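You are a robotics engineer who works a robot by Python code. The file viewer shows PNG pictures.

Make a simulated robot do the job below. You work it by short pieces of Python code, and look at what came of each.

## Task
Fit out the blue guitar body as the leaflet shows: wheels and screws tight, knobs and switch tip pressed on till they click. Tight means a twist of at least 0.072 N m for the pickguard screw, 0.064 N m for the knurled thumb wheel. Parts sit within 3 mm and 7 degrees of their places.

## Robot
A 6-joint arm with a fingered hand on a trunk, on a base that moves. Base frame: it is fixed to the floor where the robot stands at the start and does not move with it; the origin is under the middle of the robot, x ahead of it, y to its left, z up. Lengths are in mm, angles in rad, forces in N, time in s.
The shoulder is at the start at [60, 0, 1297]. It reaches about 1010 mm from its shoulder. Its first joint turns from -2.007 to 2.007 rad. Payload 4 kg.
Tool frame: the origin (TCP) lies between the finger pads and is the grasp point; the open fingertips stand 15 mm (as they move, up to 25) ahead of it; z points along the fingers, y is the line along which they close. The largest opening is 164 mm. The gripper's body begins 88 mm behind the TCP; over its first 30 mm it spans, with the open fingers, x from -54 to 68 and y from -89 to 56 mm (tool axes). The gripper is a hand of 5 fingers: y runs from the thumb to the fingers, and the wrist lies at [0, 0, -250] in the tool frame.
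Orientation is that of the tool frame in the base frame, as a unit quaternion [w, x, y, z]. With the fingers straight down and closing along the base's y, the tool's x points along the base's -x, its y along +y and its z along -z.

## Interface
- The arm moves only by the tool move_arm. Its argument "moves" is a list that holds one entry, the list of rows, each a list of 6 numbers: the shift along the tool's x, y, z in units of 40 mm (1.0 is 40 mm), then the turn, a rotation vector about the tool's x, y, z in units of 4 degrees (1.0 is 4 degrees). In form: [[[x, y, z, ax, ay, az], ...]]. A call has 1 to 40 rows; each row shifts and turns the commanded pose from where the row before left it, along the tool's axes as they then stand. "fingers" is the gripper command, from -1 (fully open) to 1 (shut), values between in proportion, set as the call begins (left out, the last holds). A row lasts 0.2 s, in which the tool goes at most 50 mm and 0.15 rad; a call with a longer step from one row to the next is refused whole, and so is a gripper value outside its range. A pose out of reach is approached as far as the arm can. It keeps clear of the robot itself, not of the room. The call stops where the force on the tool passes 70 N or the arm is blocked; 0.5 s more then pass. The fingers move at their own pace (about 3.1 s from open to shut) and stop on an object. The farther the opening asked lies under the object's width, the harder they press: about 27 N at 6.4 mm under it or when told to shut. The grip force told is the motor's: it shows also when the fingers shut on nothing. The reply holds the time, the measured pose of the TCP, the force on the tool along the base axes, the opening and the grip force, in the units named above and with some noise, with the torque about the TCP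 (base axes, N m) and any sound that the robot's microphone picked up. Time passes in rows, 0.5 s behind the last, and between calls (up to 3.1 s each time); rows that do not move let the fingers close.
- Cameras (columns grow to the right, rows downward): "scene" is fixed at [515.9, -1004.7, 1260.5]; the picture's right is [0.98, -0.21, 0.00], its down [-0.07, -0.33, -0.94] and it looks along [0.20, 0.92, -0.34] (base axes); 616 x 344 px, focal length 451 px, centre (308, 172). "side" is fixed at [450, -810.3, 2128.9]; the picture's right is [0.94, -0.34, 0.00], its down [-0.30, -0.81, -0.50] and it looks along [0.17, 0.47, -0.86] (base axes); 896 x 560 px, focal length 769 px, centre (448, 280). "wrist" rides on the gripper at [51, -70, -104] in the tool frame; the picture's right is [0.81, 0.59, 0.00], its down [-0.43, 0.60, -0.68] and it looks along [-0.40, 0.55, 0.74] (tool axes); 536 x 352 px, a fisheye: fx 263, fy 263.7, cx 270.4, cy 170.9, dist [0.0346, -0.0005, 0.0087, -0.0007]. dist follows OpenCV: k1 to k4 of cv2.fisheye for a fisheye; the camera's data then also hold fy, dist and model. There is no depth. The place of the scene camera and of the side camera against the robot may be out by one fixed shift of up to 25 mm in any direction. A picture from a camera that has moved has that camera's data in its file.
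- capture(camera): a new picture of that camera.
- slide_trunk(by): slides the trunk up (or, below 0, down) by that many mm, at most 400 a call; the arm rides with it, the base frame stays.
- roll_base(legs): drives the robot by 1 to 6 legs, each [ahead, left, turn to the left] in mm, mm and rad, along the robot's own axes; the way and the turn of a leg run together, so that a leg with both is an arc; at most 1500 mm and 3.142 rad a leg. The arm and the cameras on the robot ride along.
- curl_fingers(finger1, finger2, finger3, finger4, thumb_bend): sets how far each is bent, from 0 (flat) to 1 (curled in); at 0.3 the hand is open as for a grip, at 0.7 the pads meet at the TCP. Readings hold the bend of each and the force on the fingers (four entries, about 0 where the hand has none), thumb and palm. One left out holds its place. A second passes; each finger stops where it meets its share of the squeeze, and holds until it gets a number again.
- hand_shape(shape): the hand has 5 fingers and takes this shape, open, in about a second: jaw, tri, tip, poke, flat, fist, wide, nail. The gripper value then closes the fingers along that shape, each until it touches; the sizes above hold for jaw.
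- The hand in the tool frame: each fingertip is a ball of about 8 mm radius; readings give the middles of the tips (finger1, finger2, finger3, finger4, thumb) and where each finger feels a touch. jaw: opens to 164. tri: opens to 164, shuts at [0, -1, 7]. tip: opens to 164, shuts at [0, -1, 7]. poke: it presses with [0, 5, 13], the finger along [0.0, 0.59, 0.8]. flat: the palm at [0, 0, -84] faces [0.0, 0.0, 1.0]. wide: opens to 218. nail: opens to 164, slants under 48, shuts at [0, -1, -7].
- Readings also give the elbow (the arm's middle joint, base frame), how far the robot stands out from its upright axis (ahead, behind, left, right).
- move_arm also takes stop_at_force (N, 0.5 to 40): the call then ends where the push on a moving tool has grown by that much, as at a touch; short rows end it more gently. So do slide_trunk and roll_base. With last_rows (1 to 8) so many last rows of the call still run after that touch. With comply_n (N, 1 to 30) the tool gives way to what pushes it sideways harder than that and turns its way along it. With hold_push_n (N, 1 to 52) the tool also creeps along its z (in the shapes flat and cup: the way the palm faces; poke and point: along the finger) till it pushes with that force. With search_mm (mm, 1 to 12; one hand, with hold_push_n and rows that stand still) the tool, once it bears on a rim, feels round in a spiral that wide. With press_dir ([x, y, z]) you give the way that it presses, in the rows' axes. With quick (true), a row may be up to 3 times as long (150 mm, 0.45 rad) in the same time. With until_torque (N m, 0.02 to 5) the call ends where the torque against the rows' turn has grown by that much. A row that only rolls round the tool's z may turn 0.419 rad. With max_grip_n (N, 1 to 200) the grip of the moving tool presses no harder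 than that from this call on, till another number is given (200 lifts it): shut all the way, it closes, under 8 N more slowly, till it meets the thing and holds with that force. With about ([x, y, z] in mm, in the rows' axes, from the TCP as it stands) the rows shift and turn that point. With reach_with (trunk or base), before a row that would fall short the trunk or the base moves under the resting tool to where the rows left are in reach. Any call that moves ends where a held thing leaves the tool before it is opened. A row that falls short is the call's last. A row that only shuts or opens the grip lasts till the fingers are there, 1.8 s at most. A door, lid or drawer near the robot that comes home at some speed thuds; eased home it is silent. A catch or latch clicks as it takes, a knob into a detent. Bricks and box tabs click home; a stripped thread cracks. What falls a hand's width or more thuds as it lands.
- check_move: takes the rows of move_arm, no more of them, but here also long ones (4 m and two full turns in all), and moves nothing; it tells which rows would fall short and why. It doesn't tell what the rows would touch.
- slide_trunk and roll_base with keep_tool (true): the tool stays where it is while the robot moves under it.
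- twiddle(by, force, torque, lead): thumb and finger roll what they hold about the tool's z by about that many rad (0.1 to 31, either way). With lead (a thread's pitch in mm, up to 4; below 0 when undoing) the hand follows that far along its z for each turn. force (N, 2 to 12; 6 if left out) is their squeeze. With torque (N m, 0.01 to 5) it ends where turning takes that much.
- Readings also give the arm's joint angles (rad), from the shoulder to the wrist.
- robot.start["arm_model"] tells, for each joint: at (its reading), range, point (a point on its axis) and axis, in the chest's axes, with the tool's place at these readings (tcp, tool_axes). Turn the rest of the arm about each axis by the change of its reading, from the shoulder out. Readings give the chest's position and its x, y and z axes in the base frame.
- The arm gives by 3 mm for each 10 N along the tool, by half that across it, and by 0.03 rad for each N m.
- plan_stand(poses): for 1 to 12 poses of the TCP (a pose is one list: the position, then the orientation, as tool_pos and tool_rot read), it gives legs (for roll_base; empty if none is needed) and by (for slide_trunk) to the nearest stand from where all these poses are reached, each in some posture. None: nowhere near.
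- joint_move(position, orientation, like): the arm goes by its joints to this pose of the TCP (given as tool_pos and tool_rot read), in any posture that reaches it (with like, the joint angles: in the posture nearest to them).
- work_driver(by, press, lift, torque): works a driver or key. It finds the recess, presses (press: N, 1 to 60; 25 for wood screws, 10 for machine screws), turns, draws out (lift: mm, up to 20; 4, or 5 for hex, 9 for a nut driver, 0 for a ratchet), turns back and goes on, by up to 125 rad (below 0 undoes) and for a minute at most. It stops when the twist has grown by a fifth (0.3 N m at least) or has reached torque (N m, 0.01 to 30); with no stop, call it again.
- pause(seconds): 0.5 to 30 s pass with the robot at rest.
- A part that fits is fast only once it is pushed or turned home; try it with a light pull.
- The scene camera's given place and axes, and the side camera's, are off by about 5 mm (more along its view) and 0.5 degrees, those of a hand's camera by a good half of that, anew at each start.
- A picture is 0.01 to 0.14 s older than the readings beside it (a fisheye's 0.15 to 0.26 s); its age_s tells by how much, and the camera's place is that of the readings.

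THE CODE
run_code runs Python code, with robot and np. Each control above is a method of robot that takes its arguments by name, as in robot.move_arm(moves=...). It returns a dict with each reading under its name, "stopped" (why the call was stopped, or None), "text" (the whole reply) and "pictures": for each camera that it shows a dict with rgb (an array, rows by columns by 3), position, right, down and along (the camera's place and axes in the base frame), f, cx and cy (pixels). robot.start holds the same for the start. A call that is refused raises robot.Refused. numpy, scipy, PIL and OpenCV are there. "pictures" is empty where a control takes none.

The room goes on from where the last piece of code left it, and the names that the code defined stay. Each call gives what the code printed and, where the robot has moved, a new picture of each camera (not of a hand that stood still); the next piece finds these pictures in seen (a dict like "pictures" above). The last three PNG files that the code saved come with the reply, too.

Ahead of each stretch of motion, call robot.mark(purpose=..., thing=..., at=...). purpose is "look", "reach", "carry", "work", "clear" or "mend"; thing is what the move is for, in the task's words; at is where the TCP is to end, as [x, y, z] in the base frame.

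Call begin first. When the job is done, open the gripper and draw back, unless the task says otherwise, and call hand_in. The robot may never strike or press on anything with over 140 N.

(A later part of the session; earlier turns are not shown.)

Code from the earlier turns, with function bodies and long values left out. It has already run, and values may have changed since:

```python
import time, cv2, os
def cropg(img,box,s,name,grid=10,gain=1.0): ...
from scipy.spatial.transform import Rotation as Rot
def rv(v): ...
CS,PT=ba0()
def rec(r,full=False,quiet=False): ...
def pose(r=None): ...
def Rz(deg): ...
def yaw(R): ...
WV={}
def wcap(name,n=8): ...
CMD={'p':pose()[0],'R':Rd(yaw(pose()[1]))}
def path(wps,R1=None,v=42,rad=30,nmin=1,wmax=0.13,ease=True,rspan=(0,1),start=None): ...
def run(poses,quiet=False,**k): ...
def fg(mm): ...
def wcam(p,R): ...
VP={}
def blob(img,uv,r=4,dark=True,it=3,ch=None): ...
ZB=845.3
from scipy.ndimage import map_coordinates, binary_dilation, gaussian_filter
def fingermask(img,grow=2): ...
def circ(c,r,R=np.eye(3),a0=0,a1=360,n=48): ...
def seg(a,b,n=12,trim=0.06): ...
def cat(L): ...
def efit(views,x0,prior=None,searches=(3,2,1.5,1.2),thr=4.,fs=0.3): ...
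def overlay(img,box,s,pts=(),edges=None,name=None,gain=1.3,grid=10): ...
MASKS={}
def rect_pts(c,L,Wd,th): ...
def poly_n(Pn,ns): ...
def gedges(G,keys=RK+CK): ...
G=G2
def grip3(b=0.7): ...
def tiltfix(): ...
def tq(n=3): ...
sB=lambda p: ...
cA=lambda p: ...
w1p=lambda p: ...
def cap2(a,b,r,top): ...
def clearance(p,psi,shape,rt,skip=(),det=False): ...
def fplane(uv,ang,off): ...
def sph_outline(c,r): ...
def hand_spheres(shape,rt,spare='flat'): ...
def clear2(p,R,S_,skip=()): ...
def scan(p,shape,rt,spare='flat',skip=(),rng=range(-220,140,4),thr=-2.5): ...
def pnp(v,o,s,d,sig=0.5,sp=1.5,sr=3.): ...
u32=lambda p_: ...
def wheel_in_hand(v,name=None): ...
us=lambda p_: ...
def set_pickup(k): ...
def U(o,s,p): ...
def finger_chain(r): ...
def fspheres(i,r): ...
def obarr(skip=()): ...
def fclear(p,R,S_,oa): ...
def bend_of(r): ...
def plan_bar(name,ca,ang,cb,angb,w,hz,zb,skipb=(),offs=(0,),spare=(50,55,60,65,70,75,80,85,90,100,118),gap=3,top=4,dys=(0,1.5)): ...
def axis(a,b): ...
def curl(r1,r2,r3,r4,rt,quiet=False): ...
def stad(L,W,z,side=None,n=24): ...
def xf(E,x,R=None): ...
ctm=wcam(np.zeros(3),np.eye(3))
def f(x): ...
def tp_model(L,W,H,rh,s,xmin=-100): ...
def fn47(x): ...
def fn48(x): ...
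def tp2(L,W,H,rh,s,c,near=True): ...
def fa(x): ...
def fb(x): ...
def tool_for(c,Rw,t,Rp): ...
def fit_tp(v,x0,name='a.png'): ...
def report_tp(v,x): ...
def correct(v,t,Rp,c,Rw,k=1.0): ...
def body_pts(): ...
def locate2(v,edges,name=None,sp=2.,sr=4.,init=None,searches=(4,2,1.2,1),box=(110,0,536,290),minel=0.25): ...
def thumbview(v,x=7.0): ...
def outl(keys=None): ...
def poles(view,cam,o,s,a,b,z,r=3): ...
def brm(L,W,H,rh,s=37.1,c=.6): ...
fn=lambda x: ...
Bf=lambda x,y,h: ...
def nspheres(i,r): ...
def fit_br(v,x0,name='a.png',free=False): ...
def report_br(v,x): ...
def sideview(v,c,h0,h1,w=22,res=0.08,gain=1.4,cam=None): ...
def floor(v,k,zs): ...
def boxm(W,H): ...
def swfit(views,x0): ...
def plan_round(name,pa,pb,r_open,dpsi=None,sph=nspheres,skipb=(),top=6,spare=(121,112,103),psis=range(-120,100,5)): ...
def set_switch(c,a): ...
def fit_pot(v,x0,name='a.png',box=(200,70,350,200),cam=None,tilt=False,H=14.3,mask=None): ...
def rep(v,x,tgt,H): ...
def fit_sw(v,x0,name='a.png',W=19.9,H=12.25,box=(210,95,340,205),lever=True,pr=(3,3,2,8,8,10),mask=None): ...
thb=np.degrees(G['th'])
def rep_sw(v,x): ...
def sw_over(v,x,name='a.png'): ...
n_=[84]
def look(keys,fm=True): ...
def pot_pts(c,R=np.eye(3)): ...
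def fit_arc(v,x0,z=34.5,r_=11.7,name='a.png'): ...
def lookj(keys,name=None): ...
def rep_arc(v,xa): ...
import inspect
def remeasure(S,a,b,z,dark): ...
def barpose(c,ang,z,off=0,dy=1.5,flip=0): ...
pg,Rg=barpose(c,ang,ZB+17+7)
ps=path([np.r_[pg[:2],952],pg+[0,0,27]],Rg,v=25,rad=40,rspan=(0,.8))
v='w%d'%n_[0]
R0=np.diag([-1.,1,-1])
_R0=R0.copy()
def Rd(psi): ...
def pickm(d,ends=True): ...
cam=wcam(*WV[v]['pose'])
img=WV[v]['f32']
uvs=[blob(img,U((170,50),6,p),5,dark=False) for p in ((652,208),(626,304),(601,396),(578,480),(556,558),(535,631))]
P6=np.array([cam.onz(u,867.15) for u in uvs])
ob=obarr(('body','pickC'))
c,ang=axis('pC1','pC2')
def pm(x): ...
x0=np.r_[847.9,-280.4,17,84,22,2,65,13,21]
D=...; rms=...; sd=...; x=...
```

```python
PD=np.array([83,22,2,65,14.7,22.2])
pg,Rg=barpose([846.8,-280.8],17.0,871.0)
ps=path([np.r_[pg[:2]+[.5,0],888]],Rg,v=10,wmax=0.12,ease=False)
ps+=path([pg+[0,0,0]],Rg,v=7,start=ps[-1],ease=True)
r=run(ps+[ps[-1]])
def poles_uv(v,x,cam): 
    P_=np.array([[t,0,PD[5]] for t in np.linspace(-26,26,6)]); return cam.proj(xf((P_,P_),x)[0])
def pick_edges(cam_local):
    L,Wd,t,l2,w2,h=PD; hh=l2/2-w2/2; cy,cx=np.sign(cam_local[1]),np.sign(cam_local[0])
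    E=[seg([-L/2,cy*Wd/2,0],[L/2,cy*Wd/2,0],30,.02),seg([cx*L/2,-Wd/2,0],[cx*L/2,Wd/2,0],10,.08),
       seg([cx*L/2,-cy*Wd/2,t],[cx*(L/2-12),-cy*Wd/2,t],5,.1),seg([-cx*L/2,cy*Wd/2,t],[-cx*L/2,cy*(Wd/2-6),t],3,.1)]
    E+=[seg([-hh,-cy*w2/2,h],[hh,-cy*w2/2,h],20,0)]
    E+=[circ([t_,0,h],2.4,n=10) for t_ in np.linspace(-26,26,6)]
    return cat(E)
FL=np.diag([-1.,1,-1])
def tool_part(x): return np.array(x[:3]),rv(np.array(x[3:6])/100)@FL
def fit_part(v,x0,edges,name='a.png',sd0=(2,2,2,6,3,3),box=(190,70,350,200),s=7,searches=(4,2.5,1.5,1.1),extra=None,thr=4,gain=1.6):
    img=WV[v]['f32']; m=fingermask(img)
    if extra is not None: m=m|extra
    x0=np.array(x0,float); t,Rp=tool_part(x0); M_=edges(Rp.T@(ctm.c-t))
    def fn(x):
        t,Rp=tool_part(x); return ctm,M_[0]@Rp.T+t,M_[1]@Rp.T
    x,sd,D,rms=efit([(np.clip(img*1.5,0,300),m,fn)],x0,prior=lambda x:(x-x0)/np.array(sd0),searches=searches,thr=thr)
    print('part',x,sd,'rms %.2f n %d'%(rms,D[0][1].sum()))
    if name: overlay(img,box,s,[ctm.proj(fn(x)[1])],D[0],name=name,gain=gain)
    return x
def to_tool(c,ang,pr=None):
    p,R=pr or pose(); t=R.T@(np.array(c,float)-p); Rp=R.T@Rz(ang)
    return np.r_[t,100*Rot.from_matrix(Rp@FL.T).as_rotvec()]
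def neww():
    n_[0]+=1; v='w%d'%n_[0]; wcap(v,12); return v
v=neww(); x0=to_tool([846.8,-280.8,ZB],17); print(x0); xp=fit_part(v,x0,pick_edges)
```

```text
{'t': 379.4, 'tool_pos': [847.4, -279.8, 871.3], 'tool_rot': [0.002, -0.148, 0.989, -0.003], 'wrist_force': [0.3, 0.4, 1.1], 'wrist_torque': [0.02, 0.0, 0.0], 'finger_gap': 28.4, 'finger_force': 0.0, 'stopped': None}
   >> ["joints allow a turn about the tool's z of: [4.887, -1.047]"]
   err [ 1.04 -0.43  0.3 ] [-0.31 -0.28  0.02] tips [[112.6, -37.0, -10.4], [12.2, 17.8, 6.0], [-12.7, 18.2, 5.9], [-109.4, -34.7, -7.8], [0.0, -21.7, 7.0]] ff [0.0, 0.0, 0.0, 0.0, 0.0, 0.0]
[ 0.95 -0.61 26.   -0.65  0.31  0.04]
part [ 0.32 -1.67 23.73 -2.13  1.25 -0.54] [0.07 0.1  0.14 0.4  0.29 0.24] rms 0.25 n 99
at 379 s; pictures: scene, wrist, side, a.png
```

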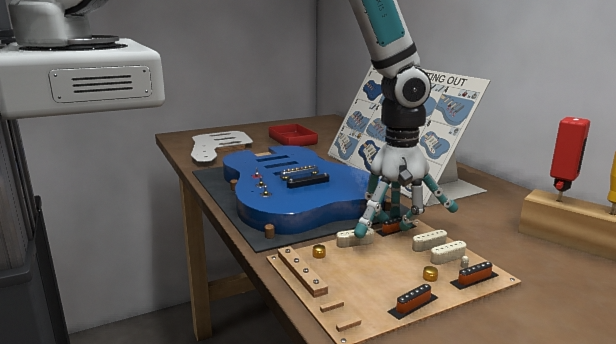

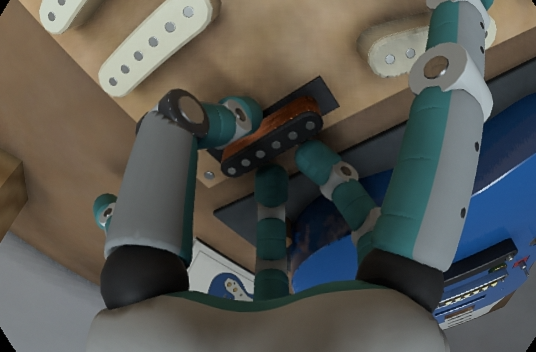

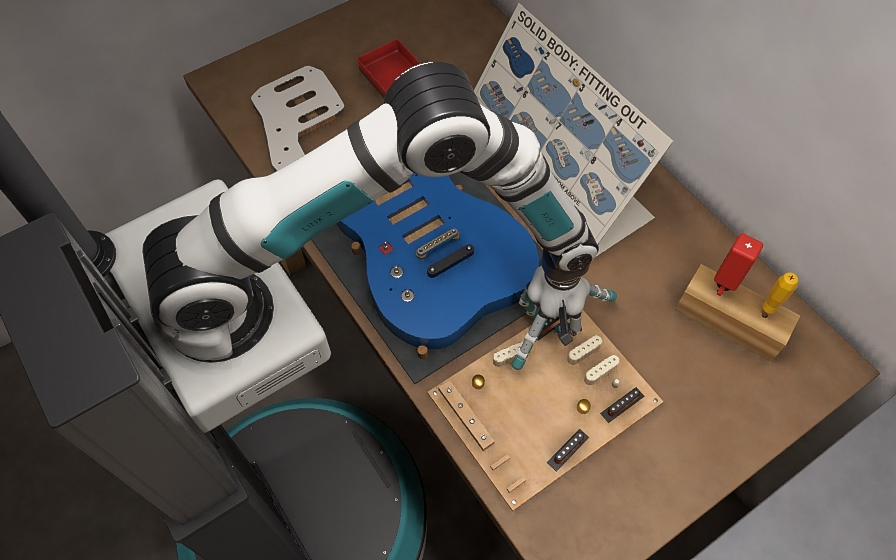

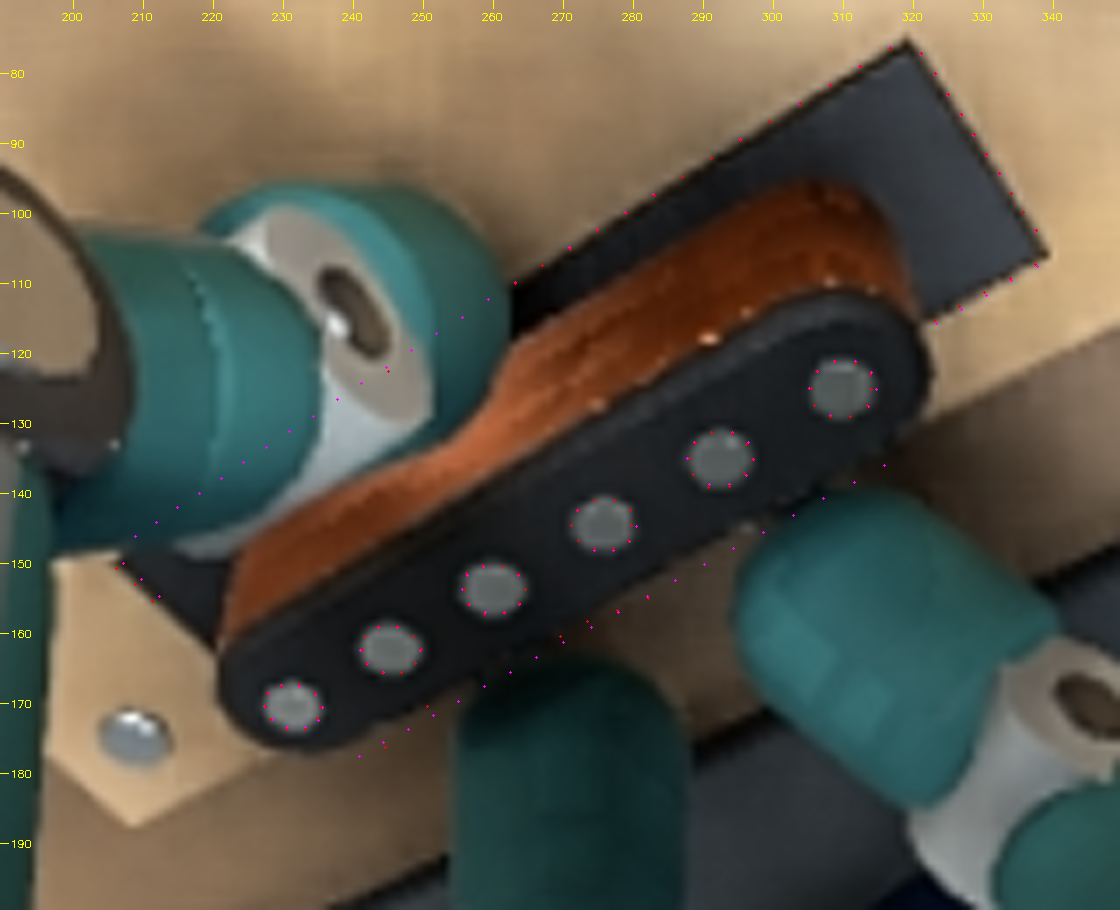

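```python
def pick_edges(cam_local,PD_=None):
    L,Wd,t,l2,w2,h,hp,pp=PD if PD_ is None else PD_; hh=l2/2-w2/2; cy,cx=np.sign(cam_local[1]),np.sign(cam_local[0])
    E=[seg([-L/2,cy*Wd/2,0],[L/2,cy*Wd/2,0],30,.02),seg([cx*L/2,-Wd/2,0],[cx*L/2,Wd/2,0],10,.08),
       seg([cx*L/2,-cy*Wd/2,t],[cx*(L/2-10),-cy*Wd/2,t],5,.1),seg([-cx*L/2,cy*Wd/2,t],[-cx*L/2,cy*(Wd/2-4),t],3,.1)]
    E+=[seg([-hh,-cy*w2/2,h],[hh,-cy*w2/2,h],20,0),seg([-hh,cy*w2/2,t],[hh,cy*w2/2,t],20,0)]
    E+=[circ([t_,0,hp],2.4,n=10) for t_ in np.linspace(-pp,pp,6)]
    return cat(E)
vs=['w%d'%(n_[0]-1),v]; views=[]
for j,vv in enumerate(vs):
    def fn(x,j=j,vv=vv):
        p,R=WV[vv]['pose']; e=x[11+6*j:17+6*j]; cm=wcam(p+e[:3],rv(e[3:]/1000)@R); R_=Rz(x[2]); c_=np.array([x[0],x[1],ZB])
        E=pick_edges(R_.T@(cm.c-c_),x[3:11]); return cm,E[0]@R_.T+c_,E[1]@R_.T
    views.append((np.clip(WV[vv]['f32']*1.5,0,300),fingermask(WV[vv]['f32']),fn))
x0=np.r_[847,-280.8,17,83,22,2,65,13,21,22,26,np.zeros(6),-.5,1,-1.5,0,0,0]; xm=x0.copy(); xm[11:]=0
x,sd,D,rms=efit(views,x0,prior=lambda x:(x-xm)/np.r_[3,3,3,2,2,.4,3,3,2,2,.5,[.7,.7,.7,3,3,3]*2],searches=(3,2,1.2,1),thr=4)
print(x[:11],sd[:11],x[11:],rms)
overlay(WV[vs[0]]['f32'],(220,30,330,180),6,[views[0][2](x)[0].proj(views[0][2](x)[1])],D[0],name='a.png',gain=1.6);overlay(WV[v]['f32'],(190,70,350,200),7,[views[1][2](x)[0].proj(views[1][2](x)[1])],D[1],name='b.png',gain=1.6);
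```

```text
[ 848.29 -280.39   17.01   84.92   22.27    1.78   65.     14.86   20.49   22.04   26.29] [0.52 0.53 0.14 0.3  0.13 0.21 3.   0.11 0.2  0.17 0.1 ] [ 0.13 -0.14  0.2   0.14 -1.87 -0.47 -0.2   0.12 -0.52 -0.64 -0.29  0.48] 0.19956376738135911
at 379 s; pictures: a.png, b.png
```

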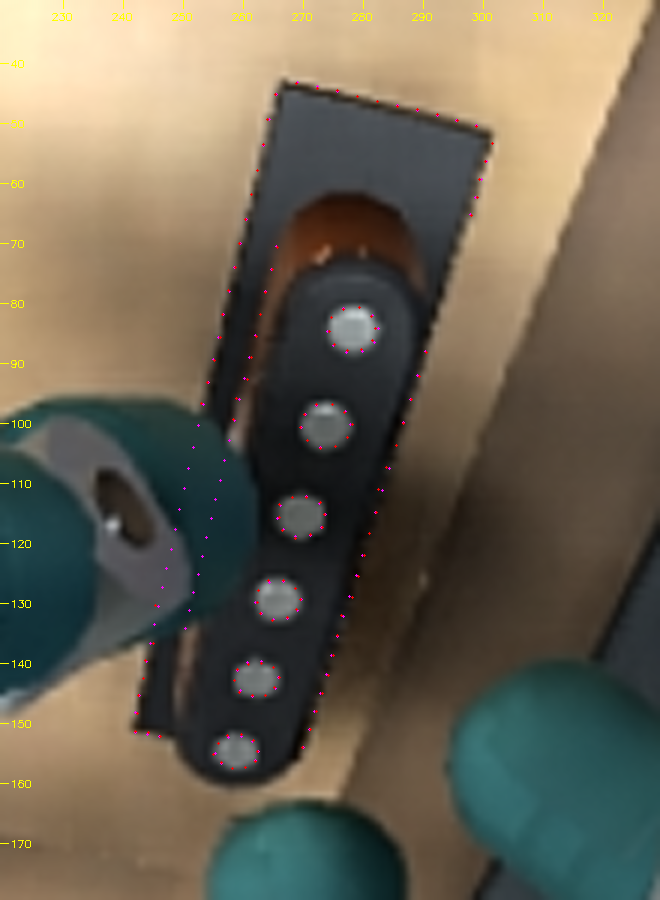

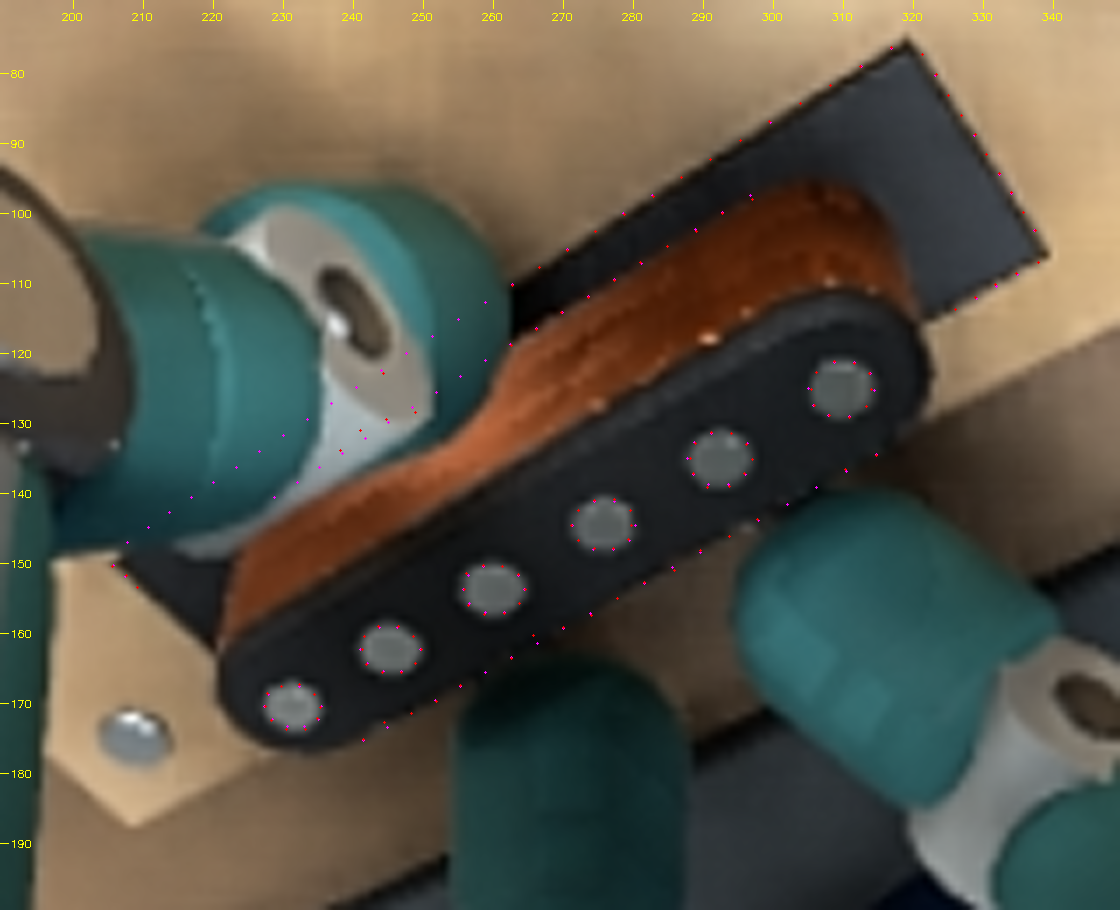

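```python
PD=np.array([84,22,1.8,65,14.7,20.3,21.8,26.])
xp=fit_part(v,x0=to_tool([848.3,-280.4,ZB+1],17),edges=pick_edges,name=None)
pg=CMD['p']+[0,0,-1.5]+CMD['R']@[0,xp[1]+1.5,0]
r=run([(pg,CMD['R'])]*6,fingers=1,max_grip_n=7)
r=curl(0,None,None,0,None)
v=neww(); xp=fit_part(v,xp+[0,0,-1.5,0,0,0],pick_edges)
```

```text
part [-0.18 -1.61 24.   -0.62  0.35  0.09] [0.06 0.08 0.12 0.33 0.23 0.21] rms 0.21 n 124
{'t': 381.0, 'tool_pos': [846.0, -279.4, 868.6], 'tool_rot': [0.002, -0.148, 0.989, -0.003], 'wrist_force': [0.1, -0.4, 0.0], 'wrist_torque': [0.02, -0.02, -0.01], 'finger_gap': 13.3, 'finger_force': 6.9, 'stopped': None}
   >> ['mean force: [-0.06, 0.09, 0.02]', 'touch: [-, [8.4, 7.4, 7.7], [-8.0, 6.6, 6.4], -, [0.4, -7.5, 6.9]]', "joints allow a turn about the tool's z of: [4.887, -1.047]"]
   err [-0.39  0.07 -0.9 ] [-0.31 -0.28  0.02] tips [[103.1, -33.9, -1.6], [8.4, 12.9, 7.0], [-8.3, 13.2, 6.3], [-103.0, -33.4, -0.9], [0.5, -13.5, 7.4]] ff [0.0, 4.2, 2.6, 0.0, 6.8, 0.1]
{'t': 381.9, 'tool_pos': [846.1, -279.4, 868.7], 'tool_rot': [0.002, -0.148, 0.989, -0.003], 'wrist_force': [-0.8, -0.5, -0.1], 'wrist_torque': [-0.01, 0.03, 0.02], 'finger_gap': 91.1, 'finger_force': 7.2, 'stopped': None}
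   >> ['mean force: [0.06, -0.1, -0.13]', 'touch: [-, [7.9, 6.2, 6.7], [-7.4, 6.8, 5.3], -, [0.0, -8.2, 6.9]]']
   r [109.67  14.29  15.59 106.67  13.51] z [-2.8  7.9  6.3 -1.   7.4] ff [0.1, 3.8, 3.0, 0.1, 7.0, 0.1] [0.14, 0.67, 0.67, 0.15, 0.67]
part [-0.9   0.04 22.02 -2.17  0.23 -0.06] [0.06 0.08 0.13 0.33 0.28 0.21] rms 0.20 n 107
at 382 s; pictures: scene, wrist, side, a.png
```

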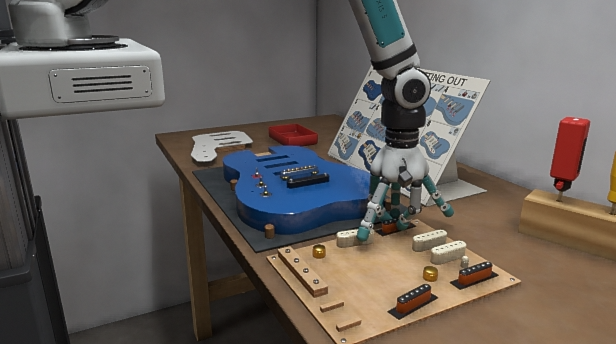

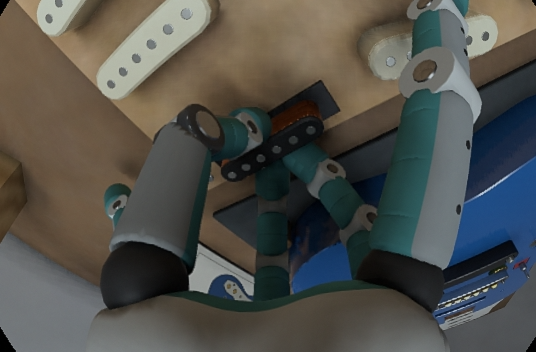

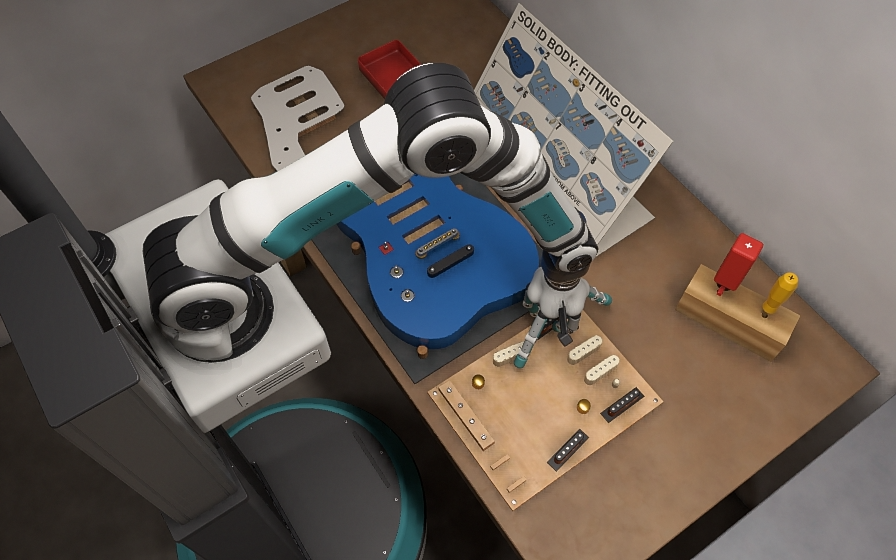

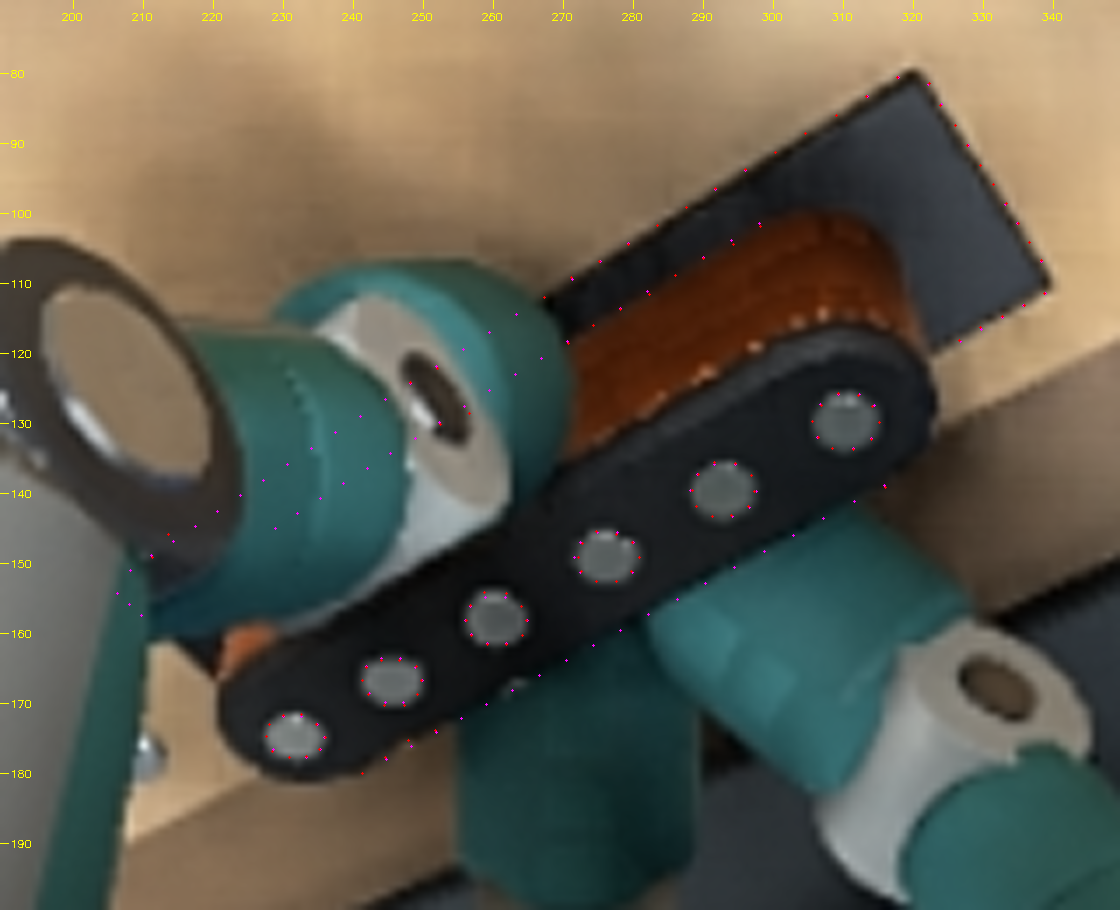

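```python
t,Rp=tool_part(xp)
pt,Rt=tool_for(np.r_[G['k3'][:2],G['z']+7],Rz(thb),t,Rp); print(pt,yaw(Rt))
robot.mark(purpose="carry",thing="pickup (C)",at=(pt-[0,0,12]).tolist())
p0=CMD['p'].copy()
ps=path([np.r_[p0[:2],958],np.r_[pt[:2],958],pt+[0,0,8]],Rt,v=36,rad=28,rspan=(.15,.85))+[(pt+[0,0,3],Rt),(pt,Rt),(pt,Rt)]
r=run(ps,max_grip_n=200)
v=look(['k1','k2','k3','h1','h2','h3','h4','sw']); xp=fit_part(v,xp,pick_edges)
def rep_part(v,x,c,ang):
    p,R=VP[v]; t,Rp=tool_part(x); b=p+R@t; w=np.degrees(Rot.from_matrix(Rz(ang).T@R@Rp).as_rotvec())
    o=Rz(ang).T@(b-np.r_[c[:2],G['z']]); print('offset along/across/up',o,'roll/pitch/yaw',w); return o,w
rep_part(v,xp,G['k3'],thb)
```

```text
[686.48 -29.67 919.13] 14.382954265158487
{'t': 385.7, 'tool_pos': [683.4, -27.9, 918.1], 'tool_rot': [0.004, -0.123, 0.992, -0.014], 'wrist_force': [0.5, -0.3, 0.1], 'wrist_torque': [0.0, -0.01, 0.0], 'finger_gap': 99.4, 'finger_force': 6.7, 'stopped': None}
   >> ['touch: [-, [8.5, 5.8, 7.0], [-8.1, 7.1, 5.7], -, [-0.4, -7.1, 6.9]]', "joints allow a turn about the tool's z of: [4.189, -1.745]"]
   err [-3.08  1.77 -1.03] [-0.36 -0.22 -0.25] tips [[111.0, -35.5, -10.1], [7.6, 12.1, 7.9], [-8.3, 13.2, 6.3], [-110.6, -36.0, -10.5], [0.5, -13.5, 7.4]] ff [0.0, 3.7, 3.2, 0.0, 6.9, 0.0]
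locate w101 [ 1.57 -1.46  1.87  0.29 -0.72 -3.83] [0.08 0.07 0.16 1.17 1.31 0.68] rms 0.35 n 161
part [-1.05 -0.02 21.67 -3.12 -1.31 -0.85] [0.08 0.09 0.14 0.35 0.29 0.22] rms 0.22 n 103
offset along/across/up [-1.18  0.46  8.2 ] roll/pitch/yaw [ 0.14 -1.05 -0.  ]
at 386 s; pictures: scene, wrist, side, a.png
```

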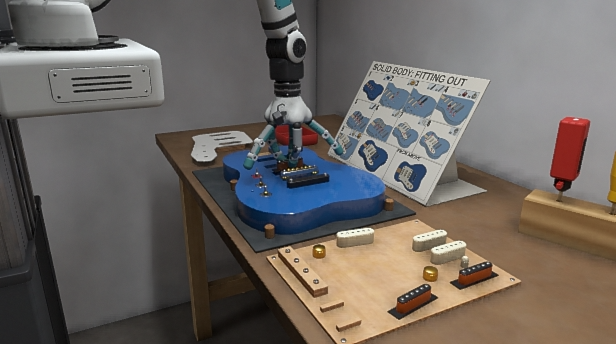

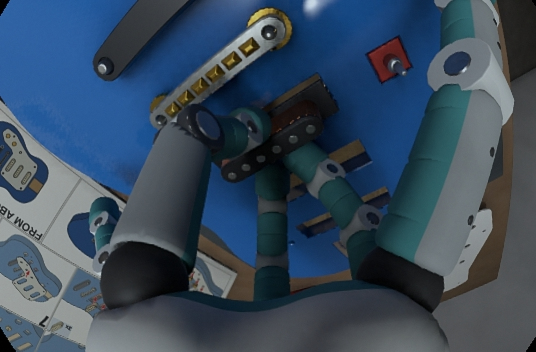

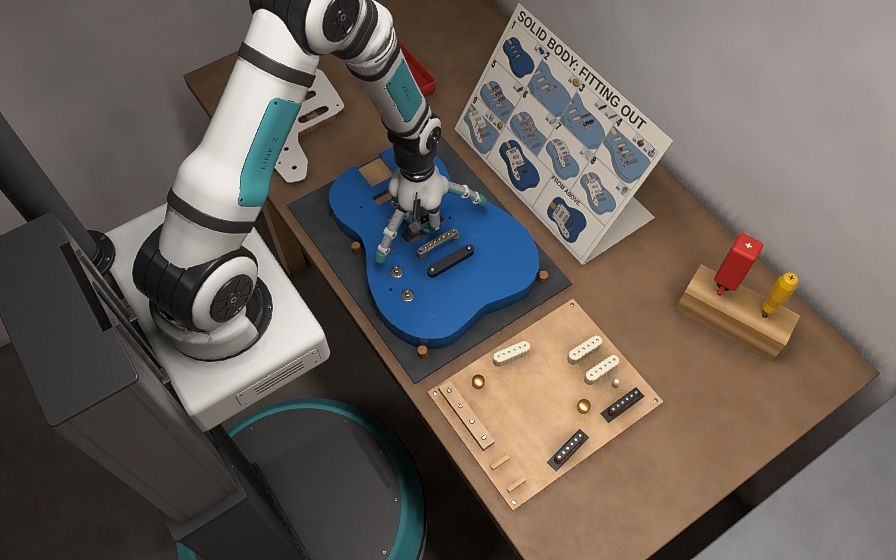

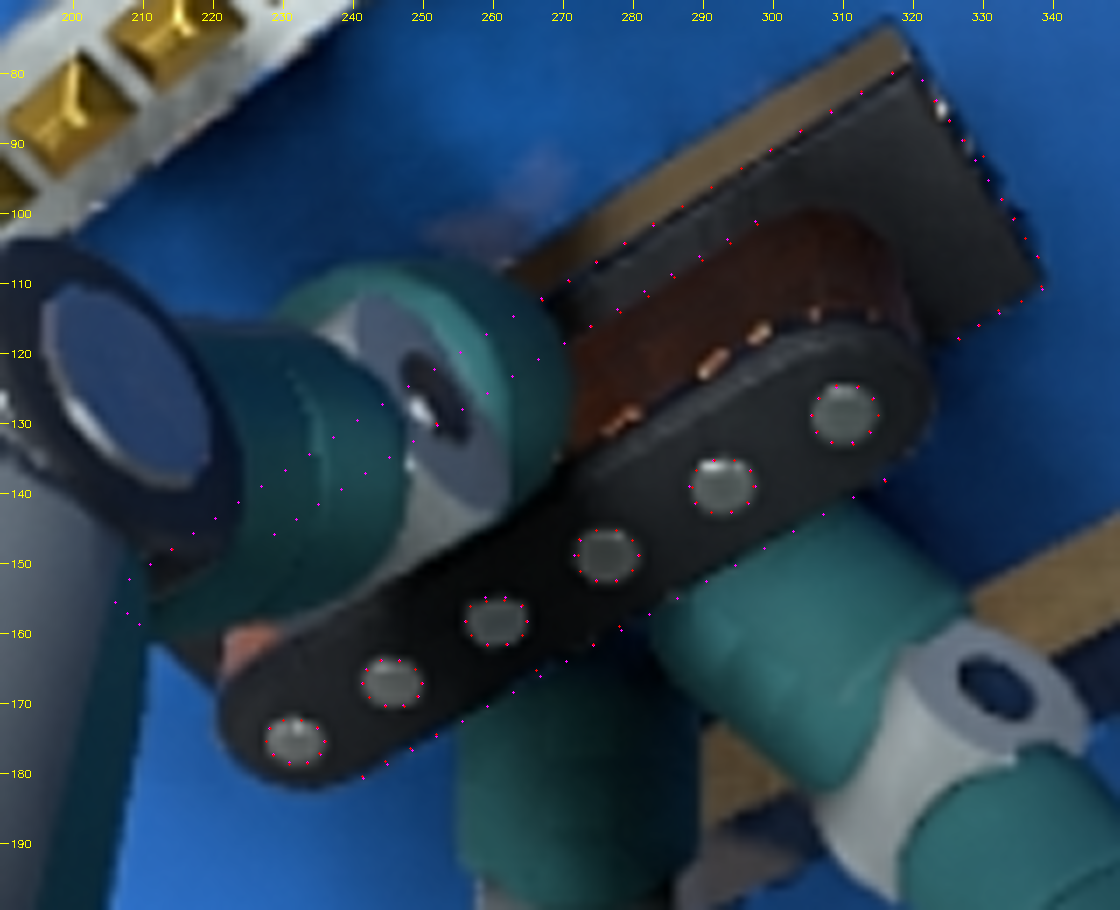

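```python
def partmask(x,dims,grow=2):
    t,Rp=tool_part(x); m=np.zeros((352,536),np.uint8)
    for (L,Wd,z0,z1) in dims:
        P_=np.concatenate([poly_n(rect_pts([0,0,z],L,Wd,0),(12,4))[0] for z in (z0,z1)]+[np.array(rect_pts([0,0,z],L,Wd,0)) for z in (z0,z1)])
        uv=ctm.proj(P_@Rp.T+t); cv2.fillConvexPoly(m,cv2.convexHull(np.round(uv-.5).astype(np.int32)),1)
    return binary_dilation(m>0,iterations=grow)
def handmask(v,grow=2):
    m=np.zeros((352,536),np.uint8); tp=np.array(WV[v]['read']['fingertips'])
    for i in range(5):
        S_=fspheres(i,float(np.clip(np.hypot(*tp[i,:2]),8,121)))
        S_=np.vstack([S_[:-1]+(S_[1:]-S_[:-1])*k for k in (0,.33,.66)])
        for s in S_:
            d_=np.linalg.norm(s[:3]-ctm.c); uv=ctm.proj(s[:3])
            if np.all(np.abs(uv)<2000): cv2.circle(m,tuple(np.round(uv).astype(int).tolist()),int(263*np.arcsin(min(1,(s[3]+1)/d_))),1,-1)
    return binary_dilation(m>0,iterations=grow)
PDIM=[(84,22,0,2),(65,15,0,22)]
HM=handmask(v); MASKS[v]=fingermask(WV[v]['f32'])|HM|partmask(xp,PDIM)
locate2(v,gedges(G,['k1','k2','k3','h1','h2','h3','h4']),name='a.png'); rep_part(v,xp,G['k3'],thb)
im=WV[v]['f32'].copy(); im[MASKS[v]]=im[MASKS[v]]*.5+[100,0,0]; cropg(im,(0,0,536,352),2,'b.png',grid=0);
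```

```text
locate w101 [ 1.98 -1.2   1.37  2.83  0.9  -0.56] [0.1  0.13 0.24 1.52 1.44 1.04] rms 0.29 n 86
offset along/across/up [-0.73  0.68  7.7 ] roll/pitch/yaw [ 0.31 -0.99  0.18]
at 386 s; pictures: a.png, b.png
```

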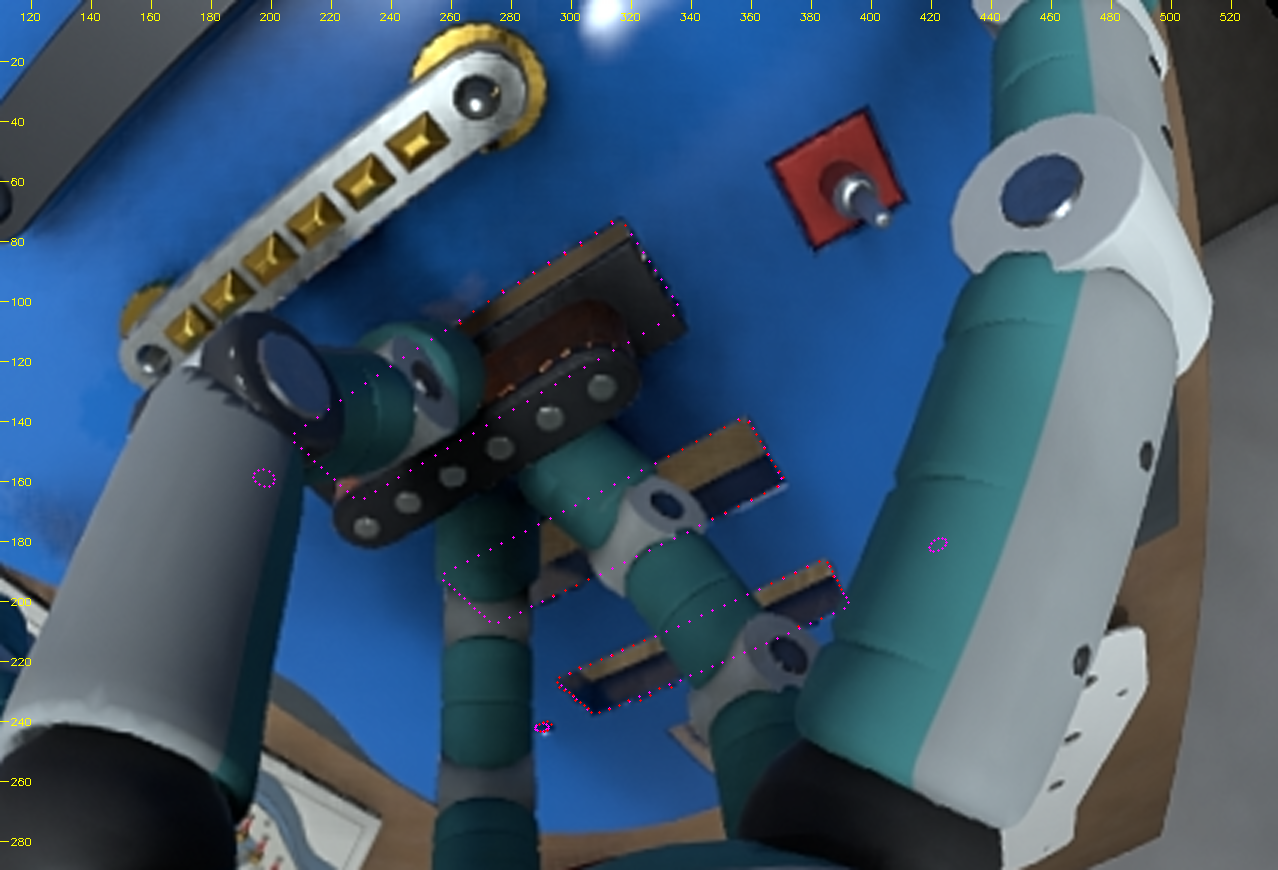

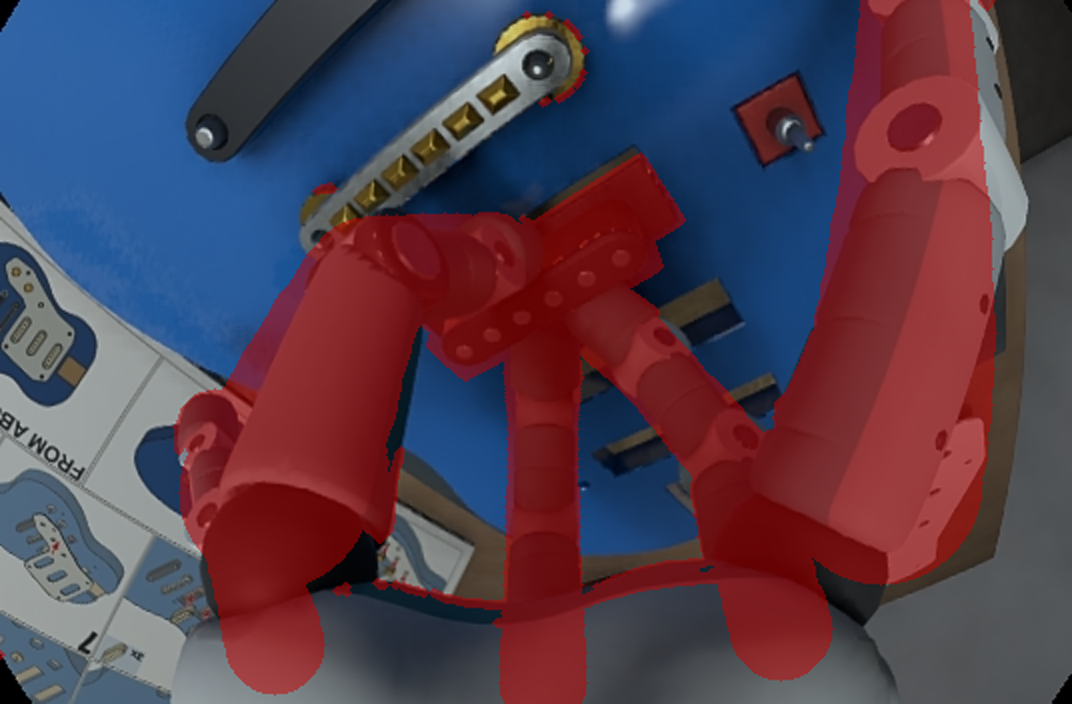

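```python
def lookp(keys,x,dims,name=None):
    v=neww(); MASKS[v]=fingermask(WV[v]['f32'])|handmask(v)|partmask(x,dims); locate2(v,gedges(G,keys),name=name); return v
def nudge(al,ac,dz,n=3,dR=None,hold=1,**k):
    p1=CMD['p']+Rz(thb)@[al,ac,dz]; R1=CMD['R'] if dR is None else Rz(thb)@rv(np.radians(dR))@Rz(thb).T@CMD['R']
    ps=path([p1],R1,v=50,nmin=n,ease=False); return run(ps+[ps[-1]]*hold,**k)
r=nudge(0.3,-0.3,-5.5,dR=[0,0.6,0])
KK=['k1','k2','k3','h1','h2','h3','h4','sw']
v=lookp(KK,xp,PDIM); xp=fit_part(v,xp,pick_edges,searches=(1.5,1.1)); rep_part(v,xp,G['k3'],thb)
```

```text
{'t': 386.6, 'tool_pos': [684.8, -28.4, 913.4], 'tool_rot': [-0.002, -0.123, 0.992, -0.012], 'wrist_force': [-0.5, 0.1, -1.0], 'wrist_torque': [0.0, 0.0, 0.01], 'finger_gap': 99.4, 'finger_force': 7.2, 'stopped': None}
   >> ['touch: [-, [8.1, 6.4, 7.0], [-8.4, 7.4, 6.3], -, [-0.1, -8.2, 7.5]]', "joints allow a turn about the tool's z of: [4.189, -1.745]"]
   err [-2.04  1.48 -0.23] [-0.07 -0.09 -0.25] tips [[111.0, -35.5, -10.1], [7.6, 12.1, 7.9], [-8.3, 13.2, 6.3], [-110.6, -36.0, -10.5], [0.5, -13.5, 7.4]] ff [0.0, 3.7, 3.2, 0.0, 6.8, 0.1]
locate w102 [ 0.38 -0.86  0.95 -0.51 -1.68 -2.44] [0.09 0.08 0.19 1.41 1.41 0.84] rms 0.32 n 123
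part [-0.44 -0.36 20.98 -3.56  0.09 -1.68] [0.07 0.09 0.14 0.36 0.29 0.21] rms 0.25 n 104
offset along/across/up [-1.79  0.28  3.27] roll/pitch/yaw [0.66 0.37 0.53]
at 387 s; pictures: scene, wrist, side, a.png
```

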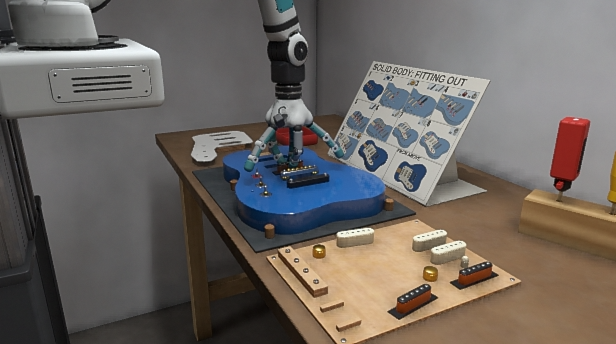

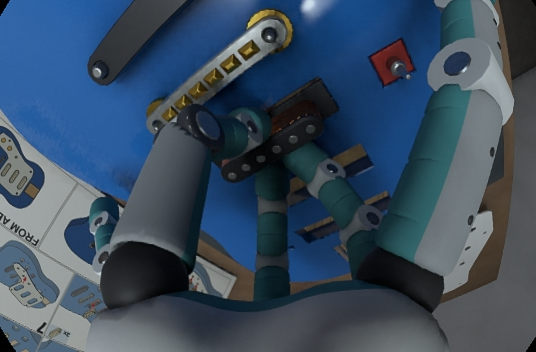

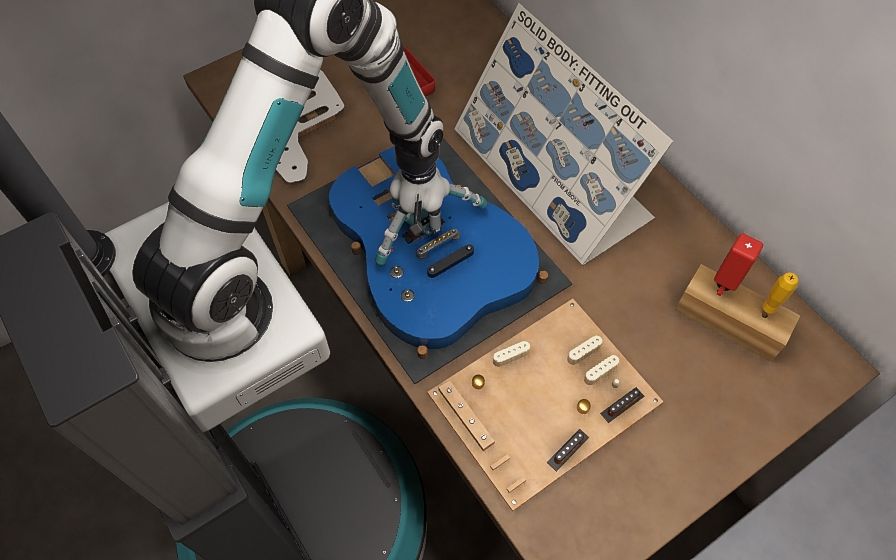

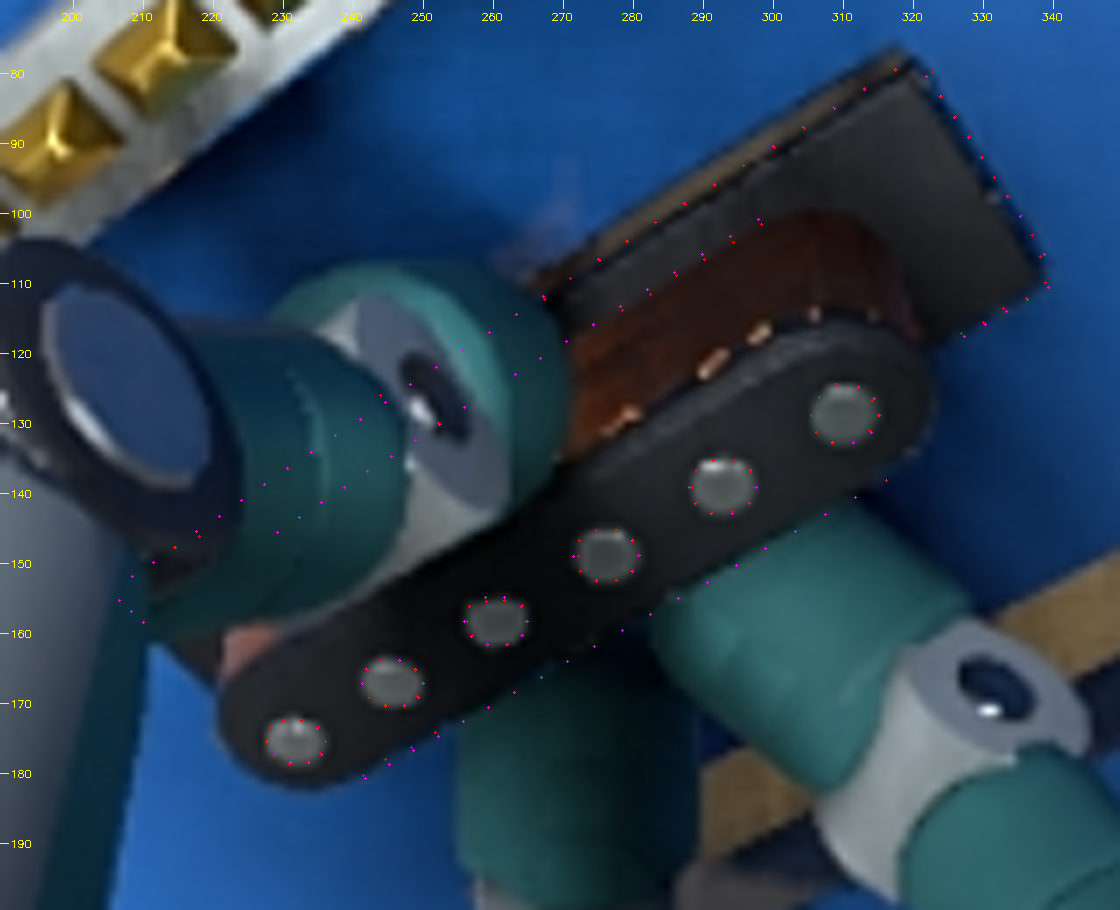

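```python
def pick_edges2(cam_local):
    L,Wd,t,l2,w2,h,hp,pp=PD; hh=l2/2-w2/2; cy,cx=np.sign(cam_local[1]),np.sign(cam_local[0])
    E=[seg([cx*L/2,-cy*Wd/2,t],[cx*(L/2-10),-cy*Wd/2,t],5,.1),seg([-hh,-cy*w2/2,h],[hh,-cy*w2/2,h],20,0),seg([0,cy*w2/2,t],[cx*hh,cy*w2/2,t],10,0),seg([0,cy*Wd/2,0],[cx*L/2,cy*Wd/2,0],16,.05)]
    E+=[circ([t_,0,hp],2.4,n=16) for t_ in np.linspace(-pp,pp,6)]
    return cat(E)
xg=np.array([-0.9,0.04,22.02,-2.17,0.23,-0.06])
xg2=fit_part('w100',xg,pick_edges2,sd0=(.3,.3,.2,1,1,1),searches=(1.5,1.1),name=None)
xp=fit_part(v,xg,pick_edges2,sd0=(.3,.3,.1,1,1,1),searches=(2,1.5,1.1)); rep_part(v,xp,G['k3'],thb)
xp=xp-xg2+xg; print(xp); rep_part(v,xp,G['k3'],thb)
overlay(WV[v]['f32'],(280,60,350,130),14,[CS[v].proj(gedges(G,['k3'])[0])],name='b.png',gain=2);
```

```text
part [-0.99  0.04 22.09 -1.93  0.03  0.14] [0.12 0.08 0.14 0.31 0.34 0.24] rms 0.18 n 127
part [-1.25  0.03 21.96 -2.48 -1.66 -0.69] [0.09 0.08 0.09 0.32 0.32 0.23] rms 0.22 n 127
offset along/across/up [-0.97  0.64  2.28] roll/pitch/yaw [ 0.03 -0.64 -0.02]
[-1.17  0.03 21.9  -2.72 -1.46 -0.89]
offset along/across/up [-1.06  0.64  2.34] roll/pitch/yaw [ 0.17 -0.52  0.09]
at 387 s; pictures: a.png, b.png
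```

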